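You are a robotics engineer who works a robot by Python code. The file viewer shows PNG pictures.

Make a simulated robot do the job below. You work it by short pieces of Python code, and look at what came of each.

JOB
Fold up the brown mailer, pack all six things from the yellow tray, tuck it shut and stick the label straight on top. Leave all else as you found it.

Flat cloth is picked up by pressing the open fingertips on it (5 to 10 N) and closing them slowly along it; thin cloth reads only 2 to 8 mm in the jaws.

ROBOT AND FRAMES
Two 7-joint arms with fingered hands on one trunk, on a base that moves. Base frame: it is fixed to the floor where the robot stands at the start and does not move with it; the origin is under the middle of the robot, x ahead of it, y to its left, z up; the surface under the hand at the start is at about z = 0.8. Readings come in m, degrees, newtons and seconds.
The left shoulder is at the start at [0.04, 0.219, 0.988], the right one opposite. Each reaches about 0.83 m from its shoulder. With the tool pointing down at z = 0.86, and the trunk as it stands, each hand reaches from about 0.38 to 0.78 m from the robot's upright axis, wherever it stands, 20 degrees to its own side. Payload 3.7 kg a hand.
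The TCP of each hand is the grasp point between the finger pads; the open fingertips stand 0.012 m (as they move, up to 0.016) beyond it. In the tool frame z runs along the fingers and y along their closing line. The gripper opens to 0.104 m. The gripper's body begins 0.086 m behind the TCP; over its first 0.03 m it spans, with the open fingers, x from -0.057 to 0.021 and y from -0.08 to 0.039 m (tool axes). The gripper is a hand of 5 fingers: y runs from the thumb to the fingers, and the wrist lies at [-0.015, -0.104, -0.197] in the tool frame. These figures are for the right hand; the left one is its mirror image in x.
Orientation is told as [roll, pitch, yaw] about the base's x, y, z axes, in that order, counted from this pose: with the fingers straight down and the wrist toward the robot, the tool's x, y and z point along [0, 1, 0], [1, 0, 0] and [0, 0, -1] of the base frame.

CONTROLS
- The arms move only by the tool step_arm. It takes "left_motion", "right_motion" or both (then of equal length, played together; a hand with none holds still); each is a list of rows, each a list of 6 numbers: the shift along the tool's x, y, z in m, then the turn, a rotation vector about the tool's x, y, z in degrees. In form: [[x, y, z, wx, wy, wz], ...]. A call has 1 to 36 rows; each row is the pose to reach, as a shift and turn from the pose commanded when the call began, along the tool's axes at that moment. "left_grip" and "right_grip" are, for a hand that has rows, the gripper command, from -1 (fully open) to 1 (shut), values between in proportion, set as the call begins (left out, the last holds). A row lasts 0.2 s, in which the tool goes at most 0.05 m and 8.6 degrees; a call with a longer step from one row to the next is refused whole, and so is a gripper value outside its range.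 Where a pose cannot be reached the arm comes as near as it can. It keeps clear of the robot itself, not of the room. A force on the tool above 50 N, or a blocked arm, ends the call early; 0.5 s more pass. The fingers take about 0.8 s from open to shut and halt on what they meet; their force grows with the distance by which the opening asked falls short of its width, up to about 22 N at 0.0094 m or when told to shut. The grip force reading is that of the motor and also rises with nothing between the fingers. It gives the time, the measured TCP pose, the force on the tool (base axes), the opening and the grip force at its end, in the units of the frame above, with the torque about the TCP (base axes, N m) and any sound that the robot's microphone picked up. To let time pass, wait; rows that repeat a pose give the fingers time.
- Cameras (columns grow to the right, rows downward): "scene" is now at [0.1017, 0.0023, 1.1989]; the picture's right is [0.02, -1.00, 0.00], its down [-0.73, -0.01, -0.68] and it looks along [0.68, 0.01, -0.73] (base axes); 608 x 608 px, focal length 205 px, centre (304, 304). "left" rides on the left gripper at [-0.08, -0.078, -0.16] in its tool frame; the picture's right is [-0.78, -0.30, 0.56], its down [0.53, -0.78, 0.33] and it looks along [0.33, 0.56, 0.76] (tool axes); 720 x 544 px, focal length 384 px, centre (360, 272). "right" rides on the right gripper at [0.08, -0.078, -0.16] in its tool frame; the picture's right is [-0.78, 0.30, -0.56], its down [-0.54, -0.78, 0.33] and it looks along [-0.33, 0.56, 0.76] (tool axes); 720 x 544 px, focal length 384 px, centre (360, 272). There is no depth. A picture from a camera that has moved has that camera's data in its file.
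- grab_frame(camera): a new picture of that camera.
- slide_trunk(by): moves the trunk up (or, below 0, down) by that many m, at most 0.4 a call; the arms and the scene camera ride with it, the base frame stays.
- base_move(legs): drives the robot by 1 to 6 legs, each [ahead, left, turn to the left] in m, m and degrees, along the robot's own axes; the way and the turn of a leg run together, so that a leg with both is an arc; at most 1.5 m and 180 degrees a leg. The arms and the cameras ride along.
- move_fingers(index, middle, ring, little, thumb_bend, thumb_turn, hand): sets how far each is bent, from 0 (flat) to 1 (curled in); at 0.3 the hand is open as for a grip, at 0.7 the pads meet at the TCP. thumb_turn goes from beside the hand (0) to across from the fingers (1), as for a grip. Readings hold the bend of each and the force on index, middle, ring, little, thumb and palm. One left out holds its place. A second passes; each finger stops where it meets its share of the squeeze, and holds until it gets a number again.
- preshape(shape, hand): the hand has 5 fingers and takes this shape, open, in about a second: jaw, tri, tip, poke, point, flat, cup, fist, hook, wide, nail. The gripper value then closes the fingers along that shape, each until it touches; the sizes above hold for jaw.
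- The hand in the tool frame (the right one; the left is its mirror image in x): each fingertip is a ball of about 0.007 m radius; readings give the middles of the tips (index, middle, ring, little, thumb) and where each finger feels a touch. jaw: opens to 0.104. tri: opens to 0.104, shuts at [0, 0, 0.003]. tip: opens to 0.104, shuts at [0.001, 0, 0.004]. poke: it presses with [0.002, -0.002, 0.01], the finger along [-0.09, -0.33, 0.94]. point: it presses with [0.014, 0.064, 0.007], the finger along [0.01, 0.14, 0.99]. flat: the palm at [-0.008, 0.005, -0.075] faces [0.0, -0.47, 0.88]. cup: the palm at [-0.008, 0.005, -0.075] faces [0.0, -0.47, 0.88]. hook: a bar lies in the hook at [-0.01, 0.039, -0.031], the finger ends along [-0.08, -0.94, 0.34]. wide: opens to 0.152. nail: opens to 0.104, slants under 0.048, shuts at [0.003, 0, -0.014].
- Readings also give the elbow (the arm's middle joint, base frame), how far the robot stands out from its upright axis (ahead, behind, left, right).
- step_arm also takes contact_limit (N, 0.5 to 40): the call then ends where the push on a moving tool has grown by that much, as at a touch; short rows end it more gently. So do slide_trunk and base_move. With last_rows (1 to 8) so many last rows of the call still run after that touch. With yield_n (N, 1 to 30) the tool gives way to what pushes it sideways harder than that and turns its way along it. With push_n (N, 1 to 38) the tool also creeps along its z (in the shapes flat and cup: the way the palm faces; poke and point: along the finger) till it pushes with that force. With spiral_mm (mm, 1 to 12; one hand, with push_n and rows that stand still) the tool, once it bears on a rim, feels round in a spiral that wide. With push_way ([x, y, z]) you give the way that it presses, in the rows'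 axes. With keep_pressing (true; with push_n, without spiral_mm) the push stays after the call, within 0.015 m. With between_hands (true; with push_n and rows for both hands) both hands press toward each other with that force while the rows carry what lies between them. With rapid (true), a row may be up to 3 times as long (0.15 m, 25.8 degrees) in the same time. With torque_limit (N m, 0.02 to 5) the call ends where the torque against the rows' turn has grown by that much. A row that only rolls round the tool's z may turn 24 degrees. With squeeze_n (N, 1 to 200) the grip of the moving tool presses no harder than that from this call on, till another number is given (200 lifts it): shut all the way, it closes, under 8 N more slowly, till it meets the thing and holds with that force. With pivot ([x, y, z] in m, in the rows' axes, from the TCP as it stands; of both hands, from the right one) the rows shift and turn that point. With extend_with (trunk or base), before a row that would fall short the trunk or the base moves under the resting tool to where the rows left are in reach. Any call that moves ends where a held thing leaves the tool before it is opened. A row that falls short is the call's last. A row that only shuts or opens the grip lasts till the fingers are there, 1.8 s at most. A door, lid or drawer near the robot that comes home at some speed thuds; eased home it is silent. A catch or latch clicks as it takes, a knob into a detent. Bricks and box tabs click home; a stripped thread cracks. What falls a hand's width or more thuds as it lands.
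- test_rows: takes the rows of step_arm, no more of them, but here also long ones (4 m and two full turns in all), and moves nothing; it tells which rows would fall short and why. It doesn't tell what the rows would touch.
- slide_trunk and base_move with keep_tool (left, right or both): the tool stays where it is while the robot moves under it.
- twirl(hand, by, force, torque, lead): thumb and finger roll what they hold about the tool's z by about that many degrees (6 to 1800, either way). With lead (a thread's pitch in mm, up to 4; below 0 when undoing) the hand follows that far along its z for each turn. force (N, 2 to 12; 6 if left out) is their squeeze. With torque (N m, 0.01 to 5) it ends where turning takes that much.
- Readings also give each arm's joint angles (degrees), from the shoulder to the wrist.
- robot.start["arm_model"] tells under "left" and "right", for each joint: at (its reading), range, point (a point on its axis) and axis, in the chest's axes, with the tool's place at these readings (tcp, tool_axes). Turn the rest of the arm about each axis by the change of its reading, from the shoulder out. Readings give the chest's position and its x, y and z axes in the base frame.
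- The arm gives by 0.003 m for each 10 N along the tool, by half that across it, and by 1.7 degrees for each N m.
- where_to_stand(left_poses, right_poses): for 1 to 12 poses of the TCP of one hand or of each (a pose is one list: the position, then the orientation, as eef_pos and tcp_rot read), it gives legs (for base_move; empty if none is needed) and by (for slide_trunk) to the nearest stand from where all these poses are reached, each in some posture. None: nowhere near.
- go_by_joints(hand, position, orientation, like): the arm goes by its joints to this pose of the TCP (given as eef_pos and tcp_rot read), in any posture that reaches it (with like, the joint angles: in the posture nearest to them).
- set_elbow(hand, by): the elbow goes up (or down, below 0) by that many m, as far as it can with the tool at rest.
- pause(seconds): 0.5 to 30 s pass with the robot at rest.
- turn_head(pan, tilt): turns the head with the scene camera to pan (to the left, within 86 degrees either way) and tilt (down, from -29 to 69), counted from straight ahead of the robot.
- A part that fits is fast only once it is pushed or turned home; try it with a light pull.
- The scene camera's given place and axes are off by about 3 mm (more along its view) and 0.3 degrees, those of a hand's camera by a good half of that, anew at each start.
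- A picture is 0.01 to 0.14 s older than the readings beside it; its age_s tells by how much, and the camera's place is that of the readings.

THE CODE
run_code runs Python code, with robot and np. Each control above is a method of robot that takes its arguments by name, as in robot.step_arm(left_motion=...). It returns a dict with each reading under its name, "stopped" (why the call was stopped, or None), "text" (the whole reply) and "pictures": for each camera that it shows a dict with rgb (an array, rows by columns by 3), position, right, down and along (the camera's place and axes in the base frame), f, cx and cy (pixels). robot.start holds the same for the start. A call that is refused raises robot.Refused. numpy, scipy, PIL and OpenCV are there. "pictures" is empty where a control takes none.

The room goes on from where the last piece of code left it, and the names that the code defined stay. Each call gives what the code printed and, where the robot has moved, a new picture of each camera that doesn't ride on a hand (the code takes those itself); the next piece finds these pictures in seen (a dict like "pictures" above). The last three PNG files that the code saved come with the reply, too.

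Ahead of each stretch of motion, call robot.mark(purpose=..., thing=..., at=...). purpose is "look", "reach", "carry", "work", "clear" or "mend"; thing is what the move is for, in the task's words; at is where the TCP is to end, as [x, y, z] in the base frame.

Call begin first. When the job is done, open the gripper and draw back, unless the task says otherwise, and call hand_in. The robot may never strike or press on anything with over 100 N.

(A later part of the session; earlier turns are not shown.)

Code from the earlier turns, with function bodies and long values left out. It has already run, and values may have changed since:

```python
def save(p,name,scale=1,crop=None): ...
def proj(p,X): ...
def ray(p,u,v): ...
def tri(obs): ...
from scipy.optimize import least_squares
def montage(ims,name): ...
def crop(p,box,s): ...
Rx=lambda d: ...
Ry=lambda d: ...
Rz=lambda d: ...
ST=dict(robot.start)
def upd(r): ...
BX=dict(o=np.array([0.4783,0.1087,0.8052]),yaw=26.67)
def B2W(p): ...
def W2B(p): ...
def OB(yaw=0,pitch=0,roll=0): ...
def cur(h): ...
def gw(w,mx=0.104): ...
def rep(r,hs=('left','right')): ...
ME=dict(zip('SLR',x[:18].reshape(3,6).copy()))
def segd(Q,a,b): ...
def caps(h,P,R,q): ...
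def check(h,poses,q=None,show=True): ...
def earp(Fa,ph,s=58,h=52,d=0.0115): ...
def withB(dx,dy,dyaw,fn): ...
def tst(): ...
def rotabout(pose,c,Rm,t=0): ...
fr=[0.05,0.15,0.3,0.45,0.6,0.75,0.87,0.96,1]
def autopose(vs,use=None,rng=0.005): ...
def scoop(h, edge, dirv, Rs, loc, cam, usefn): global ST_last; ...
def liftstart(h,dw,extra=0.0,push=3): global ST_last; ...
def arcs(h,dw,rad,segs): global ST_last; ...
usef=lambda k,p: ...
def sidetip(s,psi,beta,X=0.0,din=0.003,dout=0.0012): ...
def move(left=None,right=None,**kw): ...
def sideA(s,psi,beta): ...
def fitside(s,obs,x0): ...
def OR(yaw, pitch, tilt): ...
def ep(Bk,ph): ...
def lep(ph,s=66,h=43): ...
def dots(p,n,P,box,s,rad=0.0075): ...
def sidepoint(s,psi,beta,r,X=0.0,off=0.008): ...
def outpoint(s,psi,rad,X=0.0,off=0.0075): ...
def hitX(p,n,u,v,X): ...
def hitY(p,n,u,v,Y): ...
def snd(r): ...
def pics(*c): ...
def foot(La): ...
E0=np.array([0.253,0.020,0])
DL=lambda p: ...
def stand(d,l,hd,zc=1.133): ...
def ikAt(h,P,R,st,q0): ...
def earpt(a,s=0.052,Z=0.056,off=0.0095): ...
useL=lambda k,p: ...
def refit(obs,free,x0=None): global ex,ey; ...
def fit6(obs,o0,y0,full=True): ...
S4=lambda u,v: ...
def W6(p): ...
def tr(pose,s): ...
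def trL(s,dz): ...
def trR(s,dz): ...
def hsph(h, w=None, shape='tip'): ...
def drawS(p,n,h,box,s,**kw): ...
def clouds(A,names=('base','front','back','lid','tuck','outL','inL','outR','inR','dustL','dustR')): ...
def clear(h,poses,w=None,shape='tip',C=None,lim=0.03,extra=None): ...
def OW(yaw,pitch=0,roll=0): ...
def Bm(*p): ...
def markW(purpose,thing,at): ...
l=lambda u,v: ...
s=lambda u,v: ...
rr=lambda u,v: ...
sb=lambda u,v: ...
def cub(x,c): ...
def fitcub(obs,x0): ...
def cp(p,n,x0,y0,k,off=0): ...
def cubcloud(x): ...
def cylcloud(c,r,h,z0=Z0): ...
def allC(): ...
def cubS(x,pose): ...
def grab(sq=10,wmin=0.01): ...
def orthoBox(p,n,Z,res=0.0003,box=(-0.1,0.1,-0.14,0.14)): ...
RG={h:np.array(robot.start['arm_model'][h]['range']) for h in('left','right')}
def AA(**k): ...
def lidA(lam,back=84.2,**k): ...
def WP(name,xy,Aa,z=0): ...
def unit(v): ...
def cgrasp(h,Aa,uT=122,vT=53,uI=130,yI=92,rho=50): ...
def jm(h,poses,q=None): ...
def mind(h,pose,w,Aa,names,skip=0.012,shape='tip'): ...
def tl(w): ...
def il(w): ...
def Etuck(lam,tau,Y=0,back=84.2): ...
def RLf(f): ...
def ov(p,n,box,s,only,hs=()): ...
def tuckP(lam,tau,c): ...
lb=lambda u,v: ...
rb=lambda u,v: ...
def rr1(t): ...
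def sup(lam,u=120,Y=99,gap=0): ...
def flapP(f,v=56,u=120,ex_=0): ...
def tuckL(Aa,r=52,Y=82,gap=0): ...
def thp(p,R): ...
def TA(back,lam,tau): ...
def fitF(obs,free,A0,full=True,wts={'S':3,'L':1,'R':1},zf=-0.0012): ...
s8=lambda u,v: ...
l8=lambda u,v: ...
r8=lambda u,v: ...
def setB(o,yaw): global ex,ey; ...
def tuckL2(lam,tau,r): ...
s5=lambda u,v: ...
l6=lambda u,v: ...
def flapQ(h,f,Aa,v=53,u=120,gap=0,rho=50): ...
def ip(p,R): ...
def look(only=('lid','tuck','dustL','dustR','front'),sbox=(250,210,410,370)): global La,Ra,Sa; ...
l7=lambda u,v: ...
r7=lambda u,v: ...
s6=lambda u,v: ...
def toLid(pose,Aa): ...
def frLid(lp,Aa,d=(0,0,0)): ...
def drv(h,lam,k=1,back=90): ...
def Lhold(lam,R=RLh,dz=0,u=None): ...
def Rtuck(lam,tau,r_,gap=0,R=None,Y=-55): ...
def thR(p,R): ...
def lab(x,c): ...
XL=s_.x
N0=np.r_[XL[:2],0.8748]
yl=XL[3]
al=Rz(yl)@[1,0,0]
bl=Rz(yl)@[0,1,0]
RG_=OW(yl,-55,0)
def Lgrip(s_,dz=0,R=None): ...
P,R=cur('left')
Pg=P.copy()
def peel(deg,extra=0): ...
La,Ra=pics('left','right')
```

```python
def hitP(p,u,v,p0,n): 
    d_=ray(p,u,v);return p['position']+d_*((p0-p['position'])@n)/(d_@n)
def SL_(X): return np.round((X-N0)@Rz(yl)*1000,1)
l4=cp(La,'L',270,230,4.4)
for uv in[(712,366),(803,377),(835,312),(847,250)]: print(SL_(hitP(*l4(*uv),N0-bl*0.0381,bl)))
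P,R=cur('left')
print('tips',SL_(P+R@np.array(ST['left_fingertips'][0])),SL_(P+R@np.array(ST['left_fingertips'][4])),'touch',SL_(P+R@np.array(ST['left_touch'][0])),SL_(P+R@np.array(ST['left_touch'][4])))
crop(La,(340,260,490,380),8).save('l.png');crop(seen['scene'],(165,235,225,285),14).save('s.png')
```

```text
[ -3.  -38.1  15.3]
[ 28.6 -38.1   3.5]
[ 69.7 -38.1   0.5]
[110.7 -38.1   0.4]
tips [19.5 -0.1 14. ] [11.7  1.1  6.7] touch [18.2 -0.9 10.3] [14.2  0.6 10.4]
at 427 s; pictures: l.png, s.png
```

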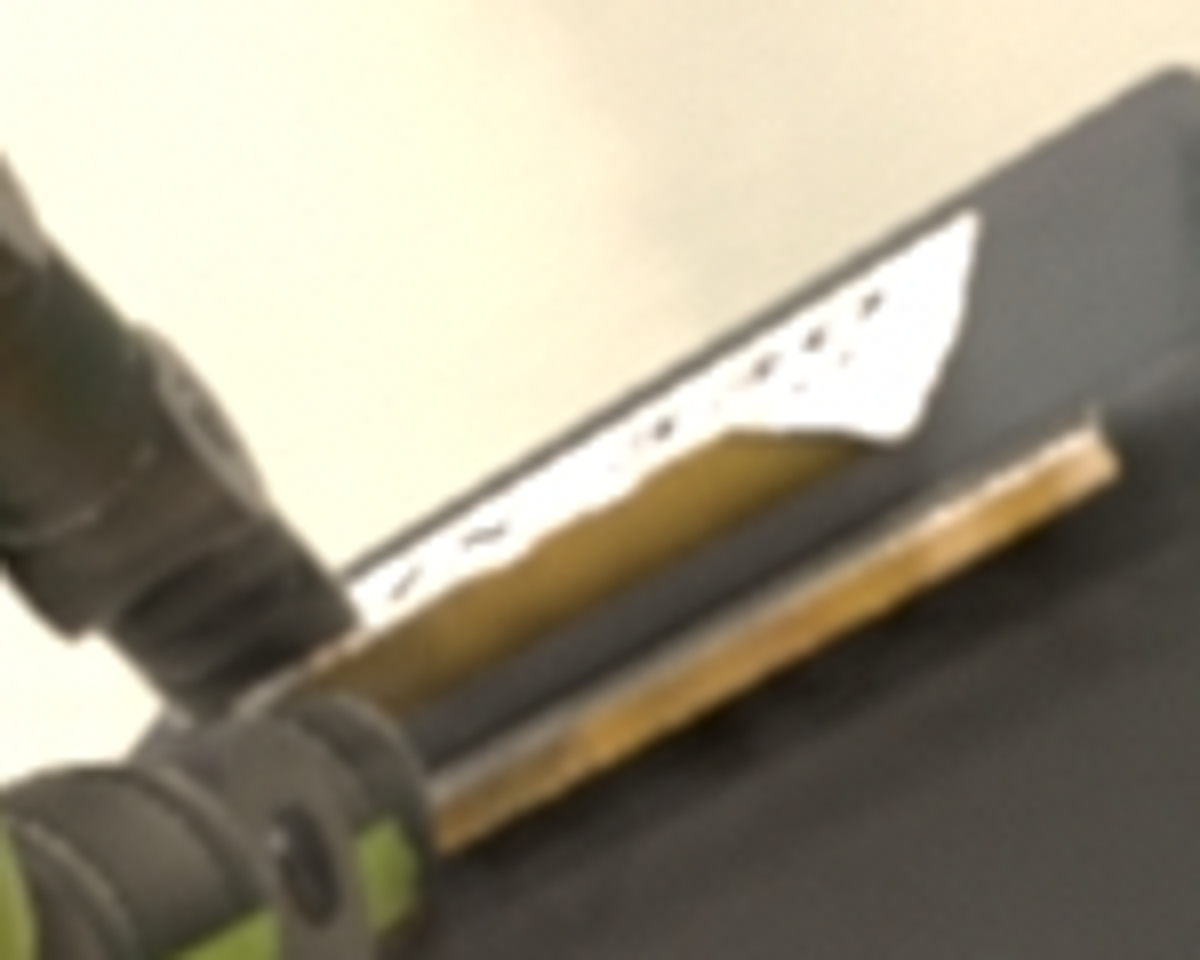

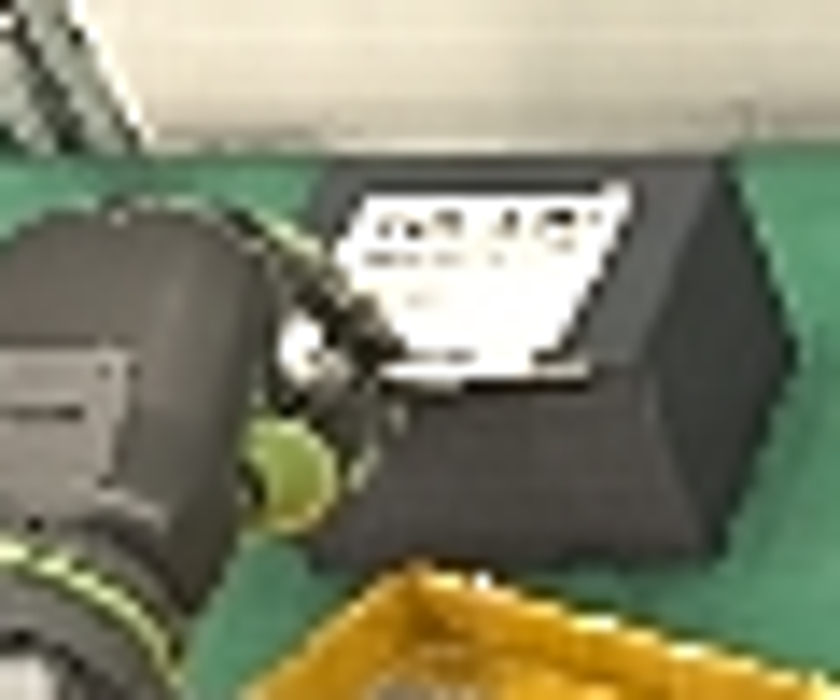

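```python
P1=P.copy()
wp=[(19,14.5),(22.5,19.5),(25.5,25),(28.5,33.5),(31.6,42.5),(34.5,51),(37.6,60),(38.5,66),(38,73)]
pl=[(P1+al*(s_-16)/1000+[0,0,(z_-10.4)/1000],R) for s_,z_ in wp]
markW('work','label',pl[-1][0])
r=move(left=pl,raw=True,contact_limit=9,lg=1,squeeze_n=10)
print(ST['left_fingertips'],ST['left_ft_torque'],ST['left_gripper_force'])
La,Ra=pics('left','right');montage([crop(La,(270,230,560,460),3.5),crop(Ra,(320,50,440,170),6.7)],'m.png');crop(seen['scene'],(165,225,225,285),14).save('s.png')
```

```text
left_touch : [[-0.0019, -0.001, 0.0029], None, None, None, [-0.0025, -0.0007, 0.0026]]
   left joints allow a turn about the tool's z of : [0.0, 0.0]
L t=430.1 B [186.2 529.7 148.1] rpy [ -0.  -55.   12.5] F [ 0.   0.2 -0.4] w 0.0 ff [7.9, 0.0, 0.0, 0.0, 8.1, 0.0]
[[-0.0028, 0.0032, 0.0038], [0.0077, -0.002, -0.0586], [0.0252, -0.0031, -0.0659], [0.037, -0.0058, -0.0716], [-0.0009, -0.0061, 0.0017]] [0.02, -0.01, 0.03] 10.1
at 430 s; pictures: scene, m.png, s.png
```

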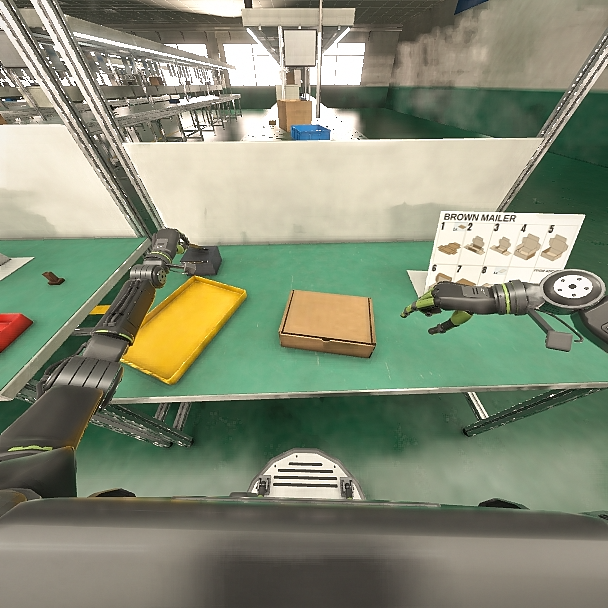

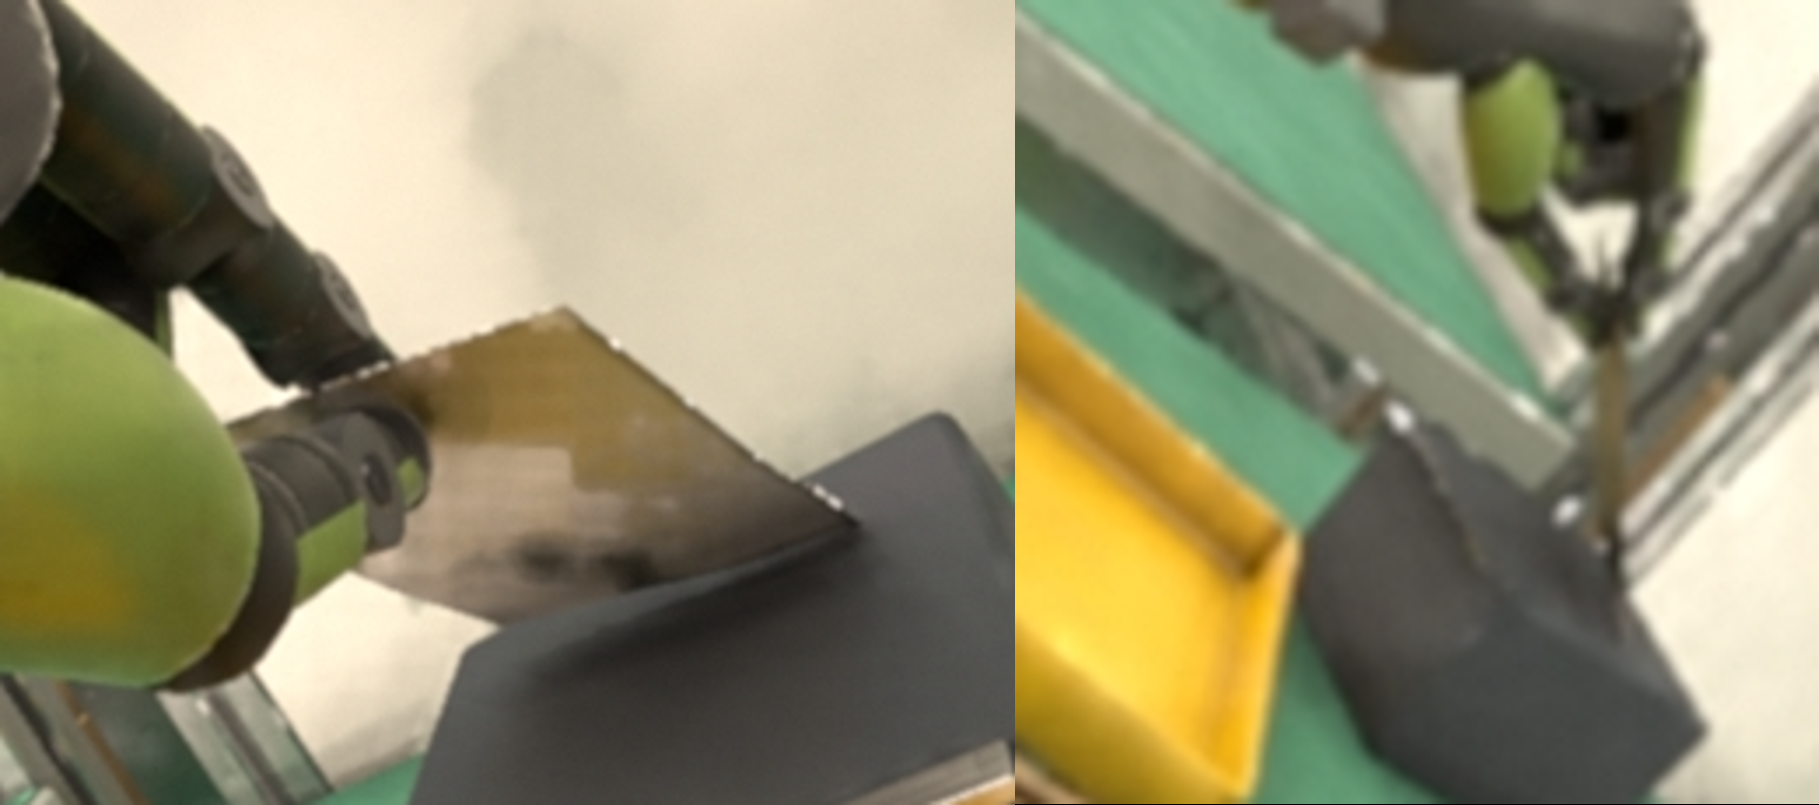

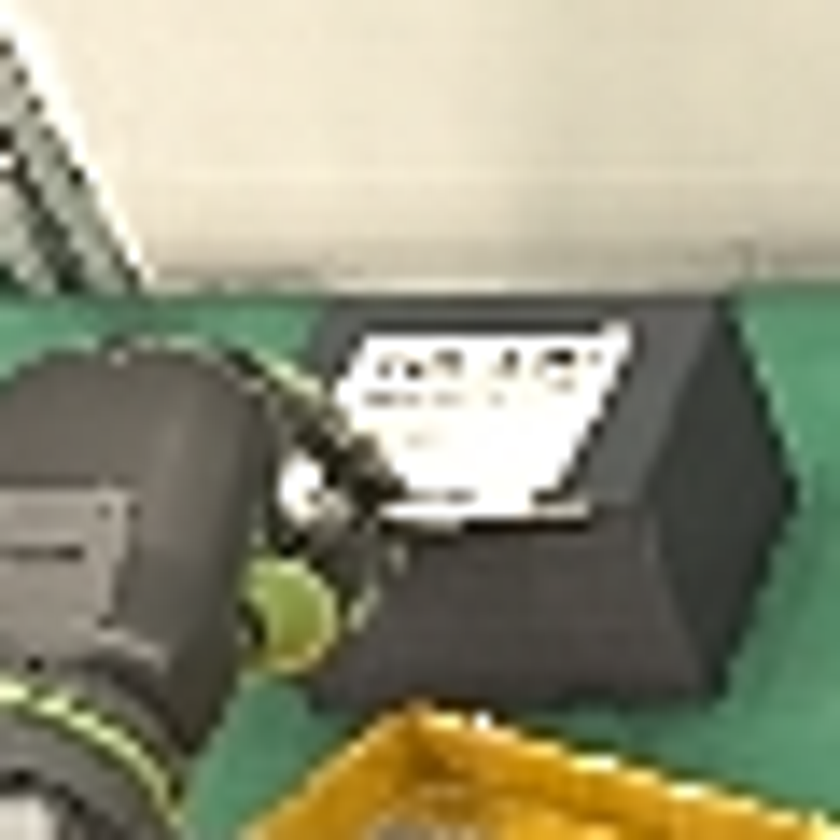

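```python
l35=cp(La,'L',270,230,3.5)
def fitLabel(pts,lines,x0):
    # x: near-edge centre (3), yaw, pitch, roll
    def Rl(x): return Rz(x[3])@Ry(x[4])@Rx(x[5])
    def C(x,c): return x[:3]+Rl(x)@[c[0]*0.1143,c[1]*0.0381,0]
    def f(x):
        out=[proj(p,C(x,c_))-[u,v] for (p,u,v),c_ in pts]
        for (p,u,v),c1,c2 in lines:
            a_=proj(p,C(x,c1));b_=proj(p,C(x,c2));t_=(b_-a_)/np.linalg.norm(b_-a_);out.append([t_[0]*(v-a_[1])-t_[1]*(u-a_[0])])
        return np.concatenate(out)
    s_=least_squares(f,x0,x_scale=[.001]*3+[1]*3);print(np.round(s_.x,4),np.round(s_.fun,1));return s_.x[:3],Rl(s_.x)
P,R=cur('left')
r67=cp(Ra,'R',320,50,6.7,1015)
o_,Rl_=fitLabel([(l35(567,307),(0,-1)),(l35(865,525),(1,-1)),(r67(1603,228),(0,1)),(r67(1618,640),(1,-1))],[(l35(355,570),(0,1),(1,1)),(l35(500,622),(0,1),(1,1)),(l35(230,425),(0,1),(0,-1)),(l35(600,597),(1,1),(1,-1))],np.r_[P-al*0.012+[0,0,0.012],17.6,45,0])
print('pinch in label',np.round((P+R@[-0.002,-0.001,0.003]-o_)@Rl_*1000,1),'far',SL_(o_+Rl_@[0.1143,0,0]))
# stands
Lp=[(Bm(-35,0,150),OB(0,-58)),(Bm(-42,0,95),OB(0,-52))]
Rp=[(Bm(45,-5,82),OB(80,-20,10)),(Bm(-40,-5,82),OB(80,-20,10))]
dl0=DL(np.r_[ST['robot x, y, heading'][:2],0.]) if len(E0)==3 else DL(np.array(ST['robot x, y, heading'][:2]));print(dl0,DL(BX['o']))
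for hd in(13.7,5.4):
  for dd in(-0.08,-0.14,-0.2):
    for dl in(0,-0.1,-0.2):
        st=stand(dl0[0]+dd,dl0[1]+dl,hd);o=[]
        for h,ps,q in(('left',Lp,[30,30,-20,90,40,-10,0]),('right',Rp,[55,45,-55,85,110,-70,-50])):
            m=99;em=0;ez_=9
            for P_,R_ in ps:
                q,e,el=ikAt(h,P_,R_,st,q);m=min(m,np.minimum(q-RG[h][:,0],RG[h][:,1]-q).min());em=max(em,e);ez_=min(ez_,el[2])
            o.append((round(m),round(em,3),round(ez_,2),[int(x) for x in q]))
        print(hd,dd,dl,str(o).replace('np.float64',''))
```

```text
[ 0.54    0.6989  0.9576 17.5539 42.1451 11.6338] [-0.2 -0.5  0.1  1.1 -1.7 -1.2  1.4  1.8  0.5 -0.2 -0.4  0.7]
pinch in label [16.7  0.7  2.8] far [108.4  -0.6   6.1]
[-0.292  0.174] [0.196 0.086]
13.7 -0.08 0 [(3, (0.0), (0.84), [0, -19, -27, 104, -48, -27, 27]), (41, (0.0), (1.0), [57, 32, -55, 77, 105, -59, -44])]
13.7 -0.08 -0.1 [(6, (0.0), (0.83), [-3, -16, -13, 116, -9, -26, -7]), (32, (0.0), (1.0), [60, 21, -61, 76, 97, -53, -34])]
13.7 -0.08 -0.2 [(19, (0.0), (0.82), [-3, 1, -5, 121, 5, -29, -4]), (17, (0.0), (1.0), [63, 8, -66, 68, 91, -47, -28])]
13.7 -0.14 0 [(3, (0.0), (0.85), [11, -19, -22, 93, -44, -26, 28]), (3, (0.035), (1.06), [77, 2, -56, 5, 115, -83, -80])]
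13.7 -0.14 -0.1 [(7, (0.0), (0.83), [7, -15, -9, 105, -7, -25, -7]), (3, (0.033), (1.06), [78, -7, -56, 5, 112, -74, -74])]
13.7 -0.14 -0.2 [(24, (0.0), (0.82), [6, 1, -4, 110, 7, -28, -4]), (3, (0.042), (1.06), [77, -17, -53, 5, 106, -63, -68])]
13.7 -0.2 0 [(3, (0.0), (0.87), [22, -19, -17, 80, -44, -22, 32]), (3, (0.073), (1.06), [79, 0, -53, 5, 112, -75, -81])]
13.7 -0.2 -0.1 [(8, (0.0), (0.85), [17, -15, -5, 91, -5, -22, -7]), (3, (0.076), (1.06), [80, -9, -51, 5, 109, -68, -78])]
13.7 -0.2 -0.2 [(25, (0.0), (0.84), [16, 2, -5, 97, 9, -25, -5]), (3, (0.094), (1.05), [77, -17, -50, 5, 103, -58, -69])]
5.4 -0.08 0 [(3, (0.0), (0.84), [-2, -19, -20, 110, -47, -27, 23]), (6, (0.002), (1.0), [61, 19, -56, 66, 103, -64, -49])]
5.4 -0.08 -0.1 [(7, (0.0), (0.83), [-7, -15, -6, 122, -10, -26, -6]), (6, (0.002), (1.0), [62, 8, -61, 65, 97, -57, -41])]
5.4 -0.08 -0.2 [(13, (0.0), (0.82), [-9, 2, 3, 127, 5, -28, -2]), (3, (0.014), (1.08), [81, -2, -98, 56, 135, -34, -48])]
5.4 -0.14 0 [(3, (0.0), (0.84), [7, -19, -13, 100, -41, -25, 20]), (3, (0.051), (1.06), [78, -6, -56, 5, 112, -79, -79])]
5.4 -0.14 -0.1 [(9, (0.0), (0.83), [3, -13, -2, 111, -8, -26, -6]), (3, (0.053), (1.06), [77, -15, -54, 5, 109, -70, -74])]
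5.4 -0.14 -0.2 [(24, (0.0), (0.82), [0, 4, 3, 116, 7, -28, -2]), (3, (0.069), (1.05), [76, -20, -79, 5, 140, -63, -77])]
5.4 -0.2 0 [(3, (0.0), (0.86), [18, -19, -6, 88, -37, -21, 19]), (3, (0.099), (1.06), [78, -7, -55, 5, 112, -73, -80])]
5.4 -0.2 -0.1 [(11, (0.0), (0.84), [14, -11, 0, 99, -5, -24, -6]), (3, (0.105), (1.05), [77, -16, -51, 5, 106, -65, -75])]
5.4 -0.2 -0.2 [(29, (0.0), (0.83), [10, 6, 3, 104, 9, -26, -3]), (3, (0.117), (1.04), [76, -20, -52, 5, 103, -56, -70])]
at 430 s; pictures: none, as the robot has not moved
```

```python
LabT=((o_-P)@R,R.T@Rl_)
markW('carry','label',Bm(-38,0,150))
move(left=[(P+[0,0,0.014]-al*0.004,R),(P+[0,0,0.04]-al*0.07-bl*0.04,Rz(-3)@R)],v=0.03,contact_limit=None) if False else move(left=[(P+[0,0,0.014]-al*0.004,R),(P+[0,0,0.04]-al*0.07-bl*0.04,Rz(-3)@R)],v=0.025)
print(ST['left_fingertips'])
La,=pics('left');crop(La,(270,230,560,460),3.5).save('l.png')
if ST['left_finger forces'][0]>4 and not ST['stopped']:
    r=upd(robot.base_move(legs=[[-0.08,-0.195,0]]));rep(r);print(ST['robot x, y, heading'])
    La,Ra,Sa=pics('left','right','scene');montage([crop(La,(270,230,560,460),3),crop(Ra,(0,0,720,544),1.3)],'m.png')
```

```text
left_touch : [[-0.0015, -0.0011, 0.0029], None, None, None, [-0.0019, -0.0016, 0.0029]]
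   left joints allow a turn about the tool's z of : [10.0, -60.0]
L t=431.6 B [125.5 475.9 188.6] rpy [ -0.1 -55.    9.4] F [-0.2  0.3 -0.7] w 0.0 ff [7.9, 0.0, 0.0, 0.0, 8.4, 0.0]
[[-0.0028, 0.0032, 0.0038], [0.0077, -0.002, -0.0586], [0.0252, -0.0031, -0.0659], [0.037, -0.0058, -0.0716], [-0.0009, -0.0061, 0.0017]]
   left_touch : [[-0.002, -0.0013, 0.0033], None, None, None, [-0.002, -0.001, 0.0029]]
L t=433.7 B [ 72.4 268.8 189. ] rpy [ -0.2 -55.    9.5] F [-0.4  0.1 -0.5] w 0.0 ff [7.9, 0.1, 0.1, 0.0, 8.2, 0.1]
R t=433.7 B [-109.6 -419.7  150.8] rpy [ -0.2 -22.1  77.9] F [ 0.1  0.1 -0.1] w 0.0665 ff [0.1, 0.0, 0.1, 0.0, 0.1, 0.0]
[-0.1102, -0.1111, 13.8]
at 434 s; pictures: scene, l.png, m.png
```

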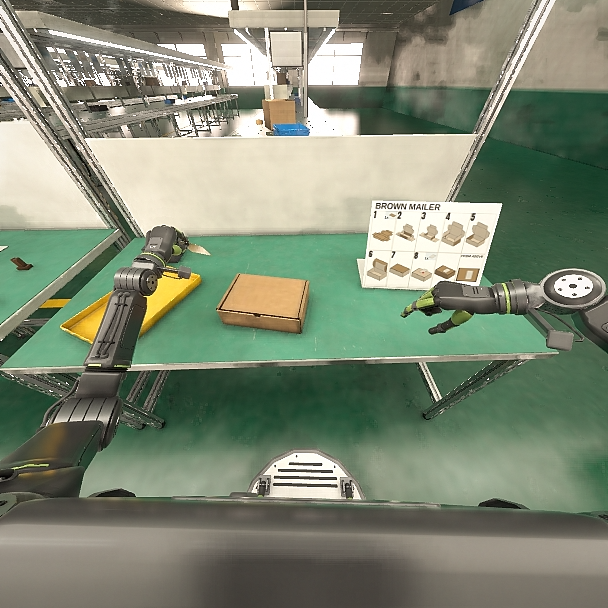

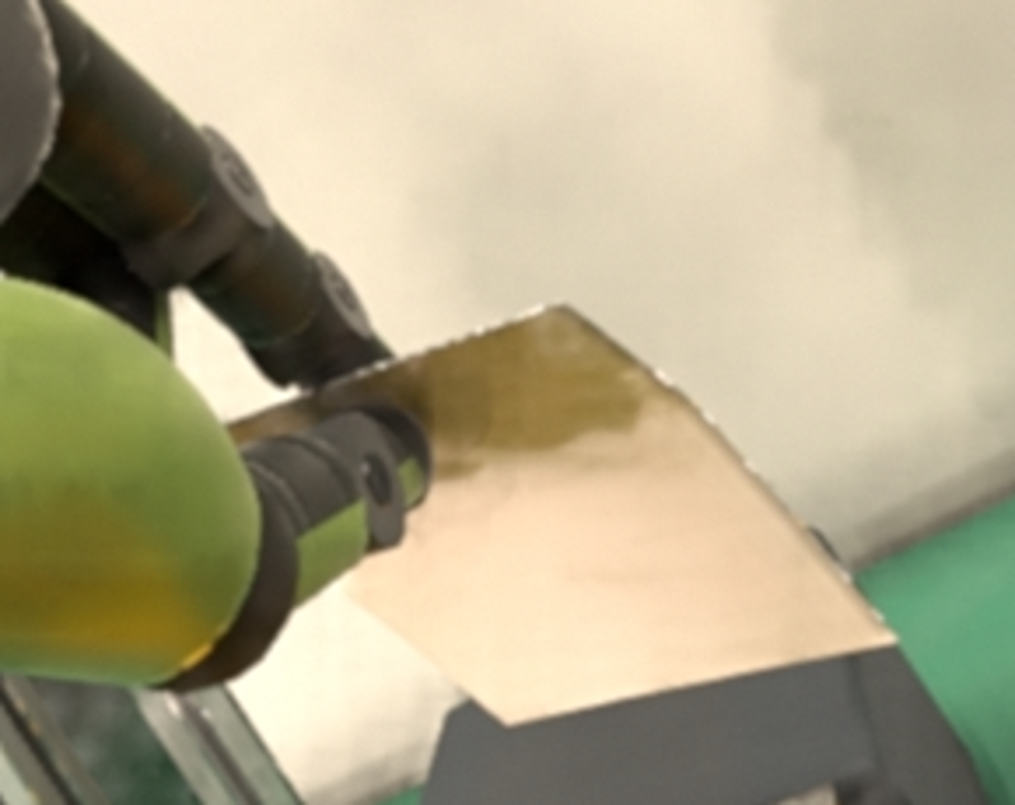

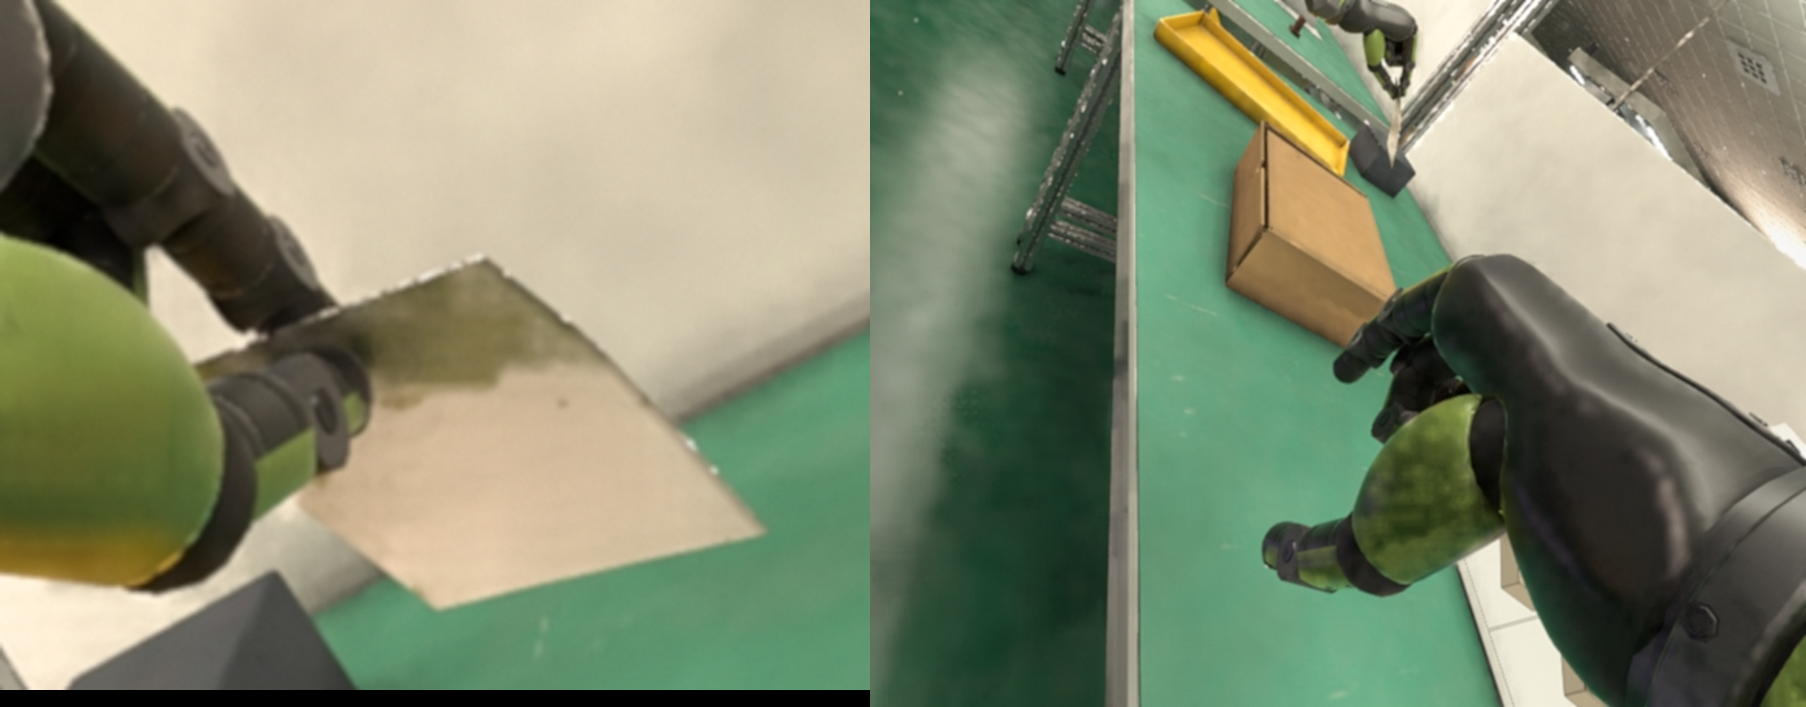

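```python
import inspect
r=pics('scene','left','right')
print(type(r))
if isinstance(r,dict): print(r.keys())
else: print(len(r))
```

```text
<class 'list'>
3
at 434 s; pictures: none, as the robot has not moved
```

```python
S1,L1,R1=r
save(S1,'S1.png',2)
save(L1,'L1.png',1.5)
save(R1,'R1.png',1.5)
print(cur('left'),cur('right'))
print(S1.keys(), S1['position'], L1['position'], R1['position'])
```

```text
(array([0.4625, 0.4343, 0.992 ]), array([[-0.254368  ,  0.55429055,  0.79250168],
       [ 0.96710543,  0.14748531,  0.20725629],
       [-0.00200216,  0.81915204, -0.57357294]])) (array([ 0.3462, -0.2683,  0.9538]), array([[-0.99301138,  0.10809878,  0.04736091],
       [ 0.11797433,  0.92020104,  0.37324536],
       [-0.00323419,  0.37622426, -0.92652299]]))
dict_keys(['position', 'right', 'down', 'along', 'f', 'cx', 'cy', 'age_s', 'rgb']) [-0.0118 -0.0851  1.342 ] [0.3121 0.3109 1.021 ] [ 0.2497 -0.3918  1.073 ]
at 434 s; pictures: S1.png, L1.png, R1.png
```

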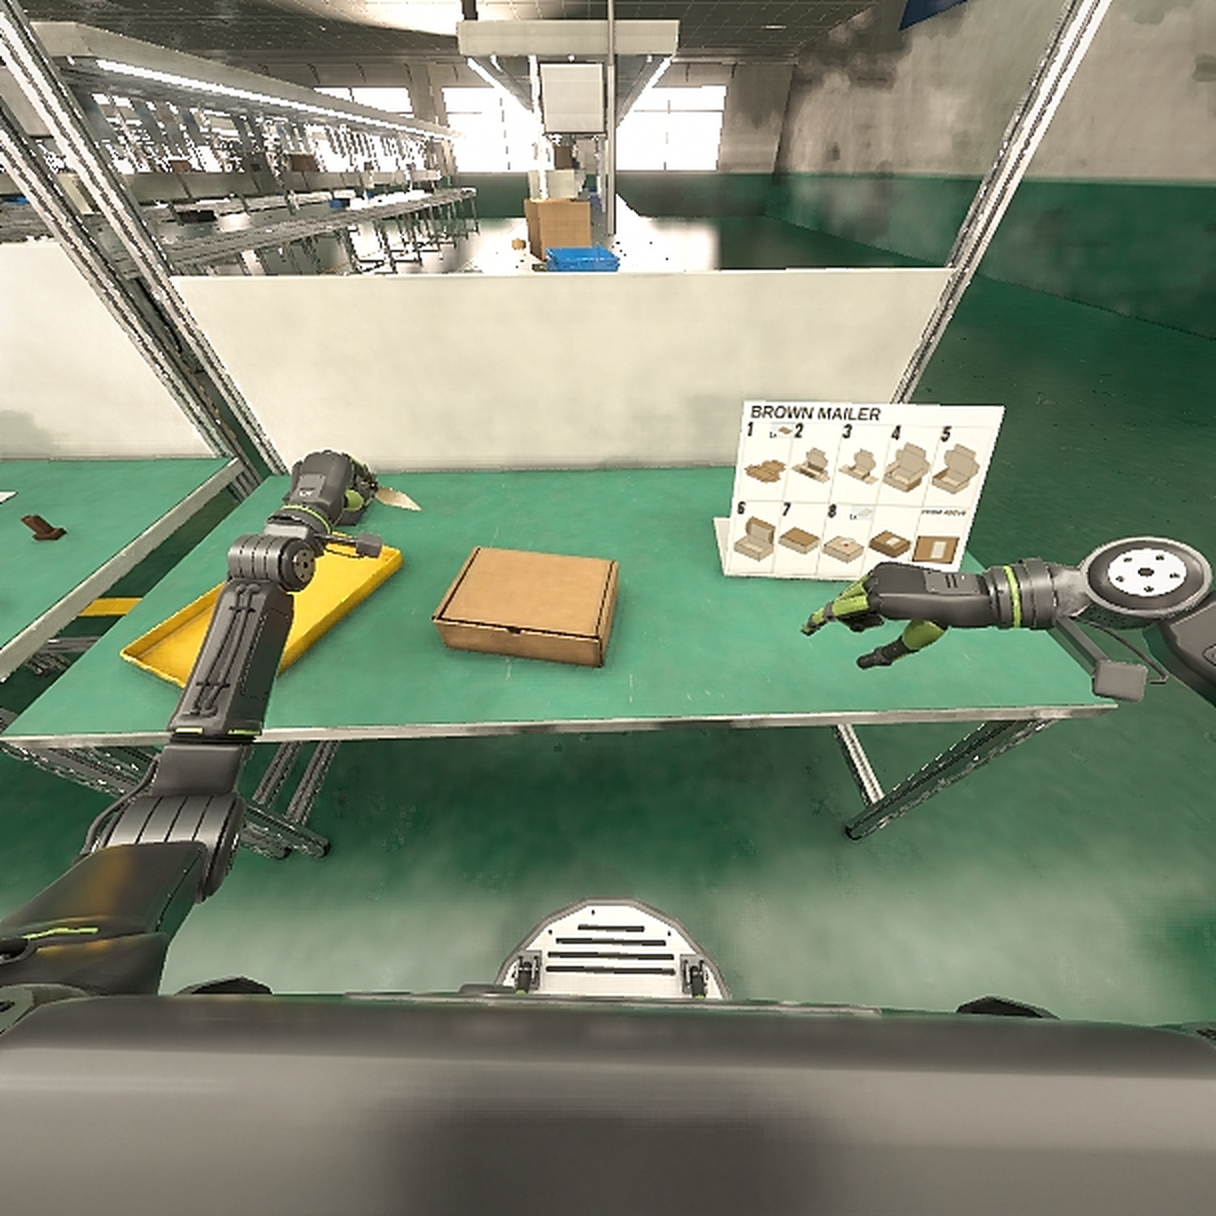

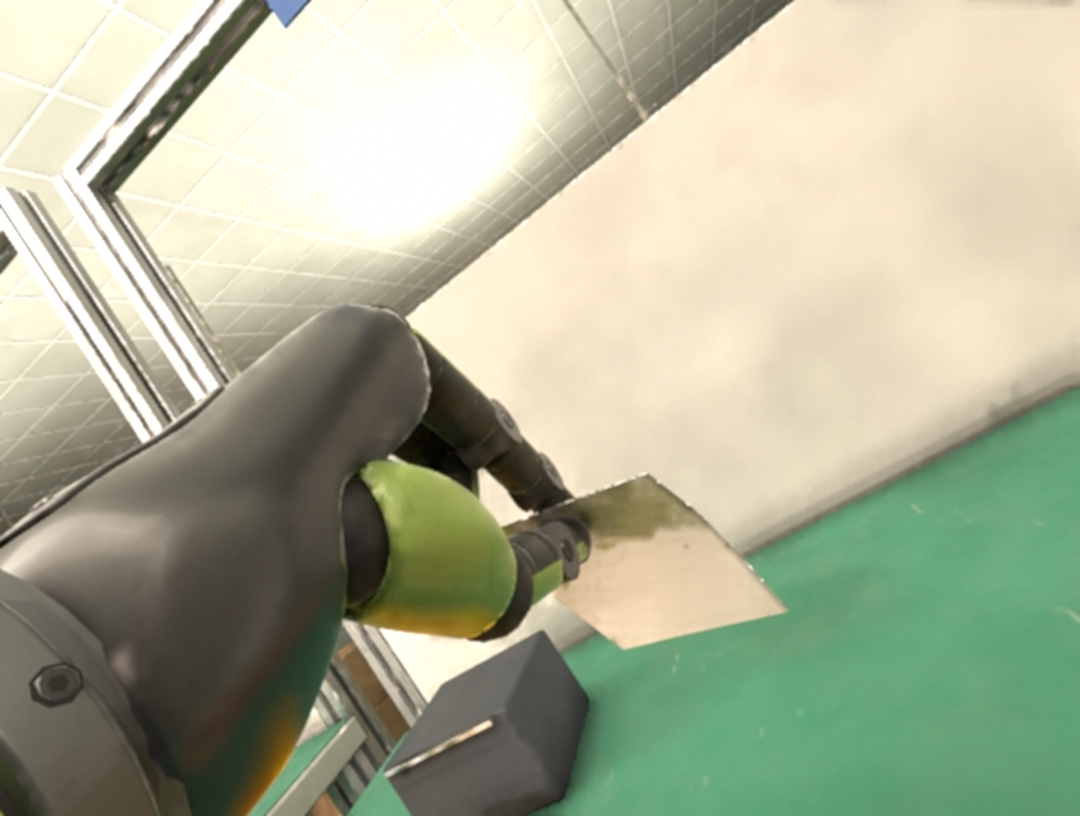

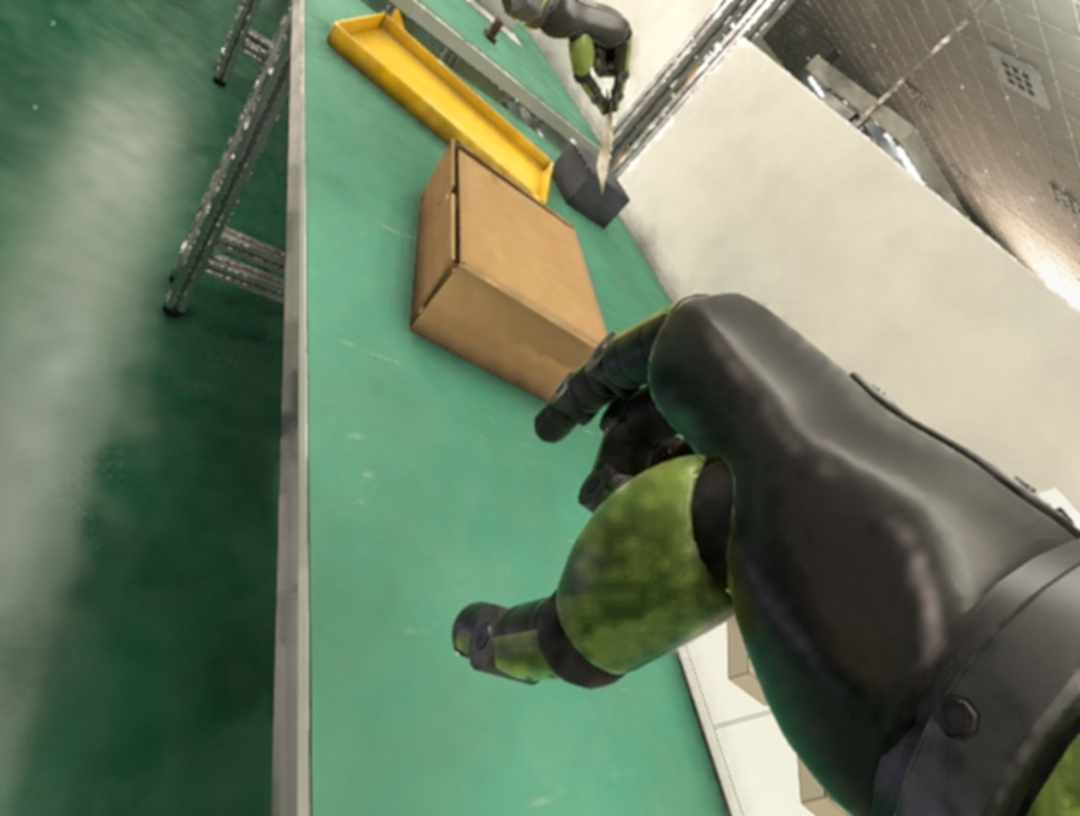

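```python
a=crop(S1,(200,255,330,345),9)
b=crop(R1,(260,80,420,280),5)
a.save('a.png'); b.save('b.png')
c=crop(L1,(320,290,560,450),5); c.save('c.png')
```

```text
at 434 s; pictures: a.png, b.png, c.png
```

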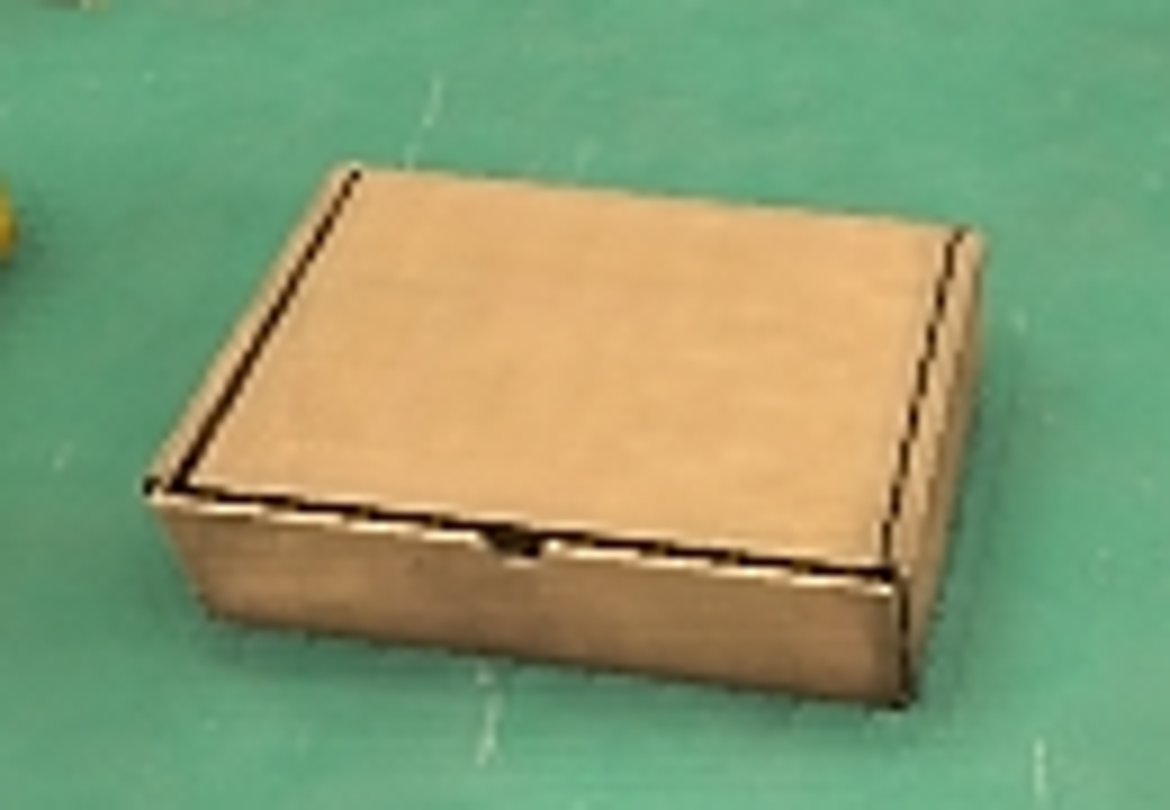

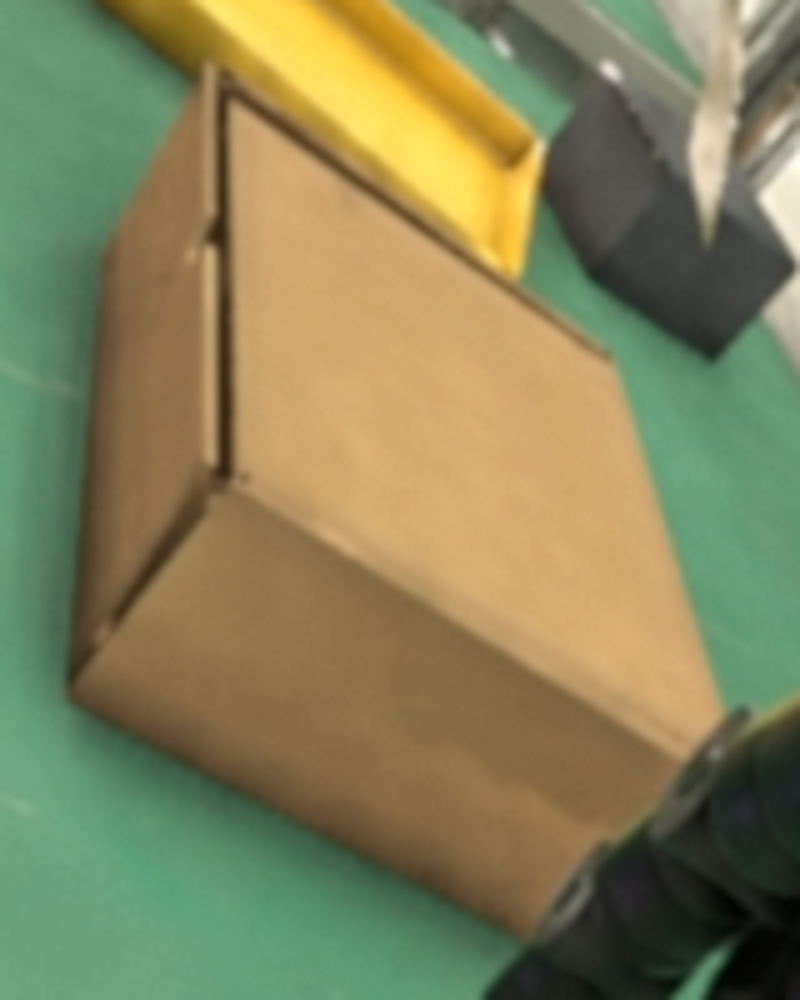

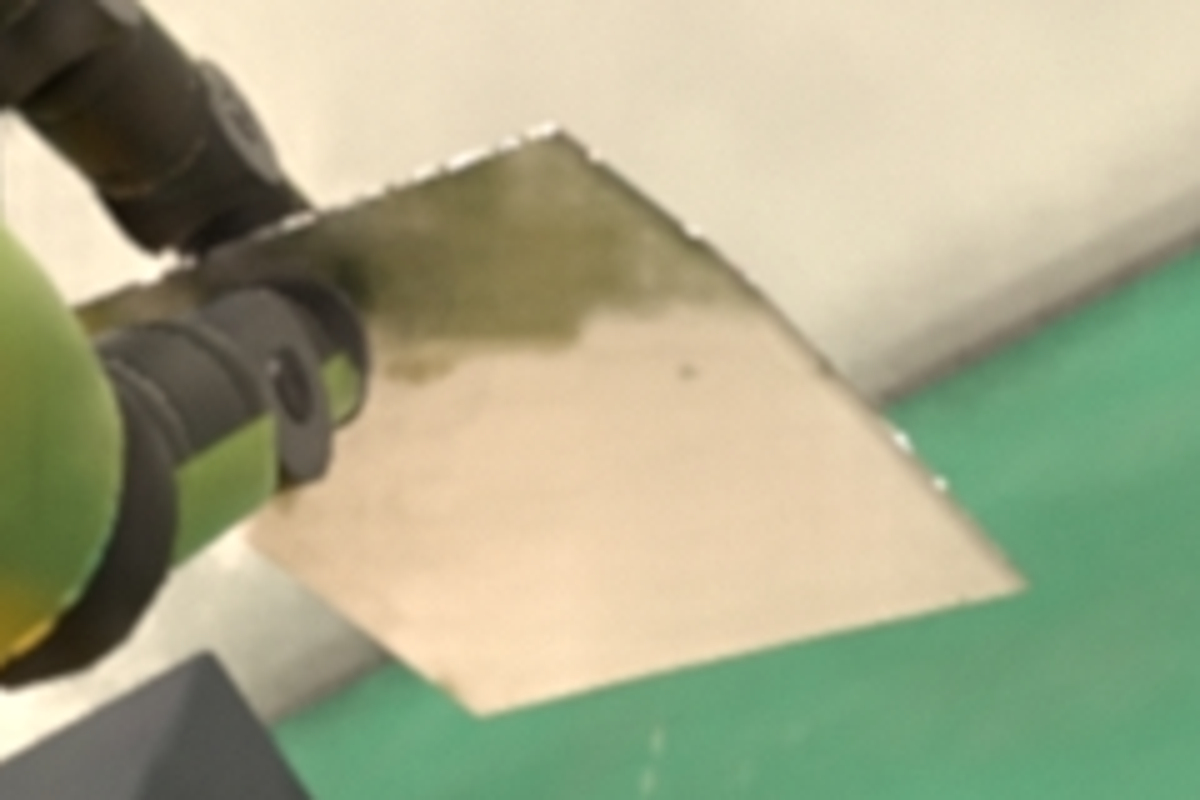

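```python
fs=cp(S1,'scene',200,255,9); fr=cp(R1,'right',260,80,5)
print(type(fs(362,170)), fs(362,170)[1:])
def onZ(o,Z): return W2B(hitP(o[0],o[1],o[2],np.array([0,0,0.803+Z/1000]),np.array([0,0,1.])))*1000
for nm,o,Z in [('S lid FL',fs(362,170),76),('S lid FR',fs(958,228),76),('S lid NR',fs(880,565),72),('S lid NL',fs(187,482),72),('S bot NR',fs(912,705),-1),('S bot NL',fs(215,612),-1),('S notch',fs(513,545),68),
  ('R lid NL',fr(232,98),72),('R lid NR',fr(236,478),72),('R lid FL',fr(608,358),76),('R bot NR',fr(70,692),-1),('R bot NL',fr(103,262),-1)]:
    print(nm,np.round(onZ(o,Z),1))
for nm,a_,b_ in [('NL',fs(187,482),fr(232,98)),('FL',fs(362,170),fr(608,358)),('NR',fs(880,565),fr(236,478)),('botNR',fs(912,705),fr(70,692))]:
    t=tri([a_,b_]); print(nm,t if not isinstance(t,tuple) else (np.round(W2B(t[0])*1000,1),t[1:]))
```

```text
Traceback (most recent call last):
  File "code238", line 1, in <module>
    fs=cp(S1,'scene',200,255,9); fr=cp(R1,'right',260,80,5)
  File "code168", line 7, in cp
    F=fix(p,n);return lambda u,v:(F,(u-off)/k+x0,v/k+y0)
  File "code11", line 9, in fix
    me=ME[n] if me is None else me
       ~~^^^
KeyError: 'scene'
at 434 s; pictures: none, as the robot has not moved
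```

```python
print(ME)
fs=cp(S1,'S',200,255,9); fr=cp(R1,'R',260,80,5)
def onZ(o,Z): return W2B(hitP(o[0],o[1],o[2],np.array([0,0,0.803+Z/1000]),np.array([0,0,1.])))*1000
for nm,o,Z in [('S lid FL',fs(362,170),76),('S lid FR',fs(958,228),76),('S lid NR',fs(880,565),72),('S lid NL',fs(187,482),72),('S bot NR',fs(912,705),-1),('S bot NL',fs(215,612),-1),('S notch',fs(513,545),68),
  ('R lid NL',fr(232,98),72),('R lid NR',fr(236,478),72),('R lid FL',fr(608,358),76),('R bot NR',fr(70,692),-1),('R bot NL',fr(103,262),-1)]:
    print(nm,np.round(onZ(o,Z),1))
for nm,a_,b_ in [('NL',fs(187,482),fr(232,98)),('FL',fs(362,170),fr(608,358)),('NR',fs(880,565),fr(236,478)),('botNR',fs(912,705),fr(70,692))]:
    t=tri([a_,b_]); print(nm,t if not isinstance(t,tuple) else (np.round(W2B(t[0])*1000,1),t[1:]))
```

```text
{'S': array([ 0.001027  ,  0.00410054,  0.00269396, -0.00092442, -0.00480125,
        0.00055972]), 'L': array([-0.00010776, -0.00087678,  0.00137723,  0.00515811, -0.0018525 ,
       -0.0018454 ]), 'R': array([ 0.00039723,  0.00147828,  0.00105857, -0.00214044,  0.00051081,
       -0.00026746])}
S lid FL [ 80.  116.4  76. ]
S lid FR [  82.9 -121.3   76. ]
S lid NR [ -81.1 -122.1   72. ]
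S lid NL [-83.5 114.9  72. ]
S bot NR [ -83.1 -131.8   -1. ]
S bot NL [-84.  127.2  -1. ]
S notch [-89.1  -0.6  68. ]
R lid NL [-82.3 114.3  72. ]
R lid NR [ -81.6 -123.8   72. ]
R lid FL [ 80.8 121.   76. ]
R bot NR [ -82.8 -128.6   -1. ]
R bot NL [-86.2 116.6  -1. ]
NL (array([-82.4, 115.6,  71.3]), ([array([ 0. , -0.2]), array([-0.2,  0. ])],))
FL (array([ 78.2, 115.3,  77.6]), ([array([-0., -0.]), array([-0.,  0.])],))
NR (array([ -80.8, -122. ,   71.3]), ([array([-0. ,  0.1]), array([0.2, 0. ])],))
botNR (array([ -84.2, -132. ,    1.1]), ([array([-0. , -0.1]), array([-0.2,  0.1])],))
at 434 s; pictures: none, as the robot has not moved
```

```python
o=B2W(np.array([-0.001,-0.003,0])); setB(o,BX['yaw']+0.55); print(BX)
crop(S1,(170,225,220,265),20).save('a.png')
crop(R1,(370,40,440,140),10).save('b.png')
```

```text
{'o': array([0.41502351, 0.15676898, 0.803     ]), 'yaw': 5.957532759105929}
at 434 s; pictures: a.png, b.png
```

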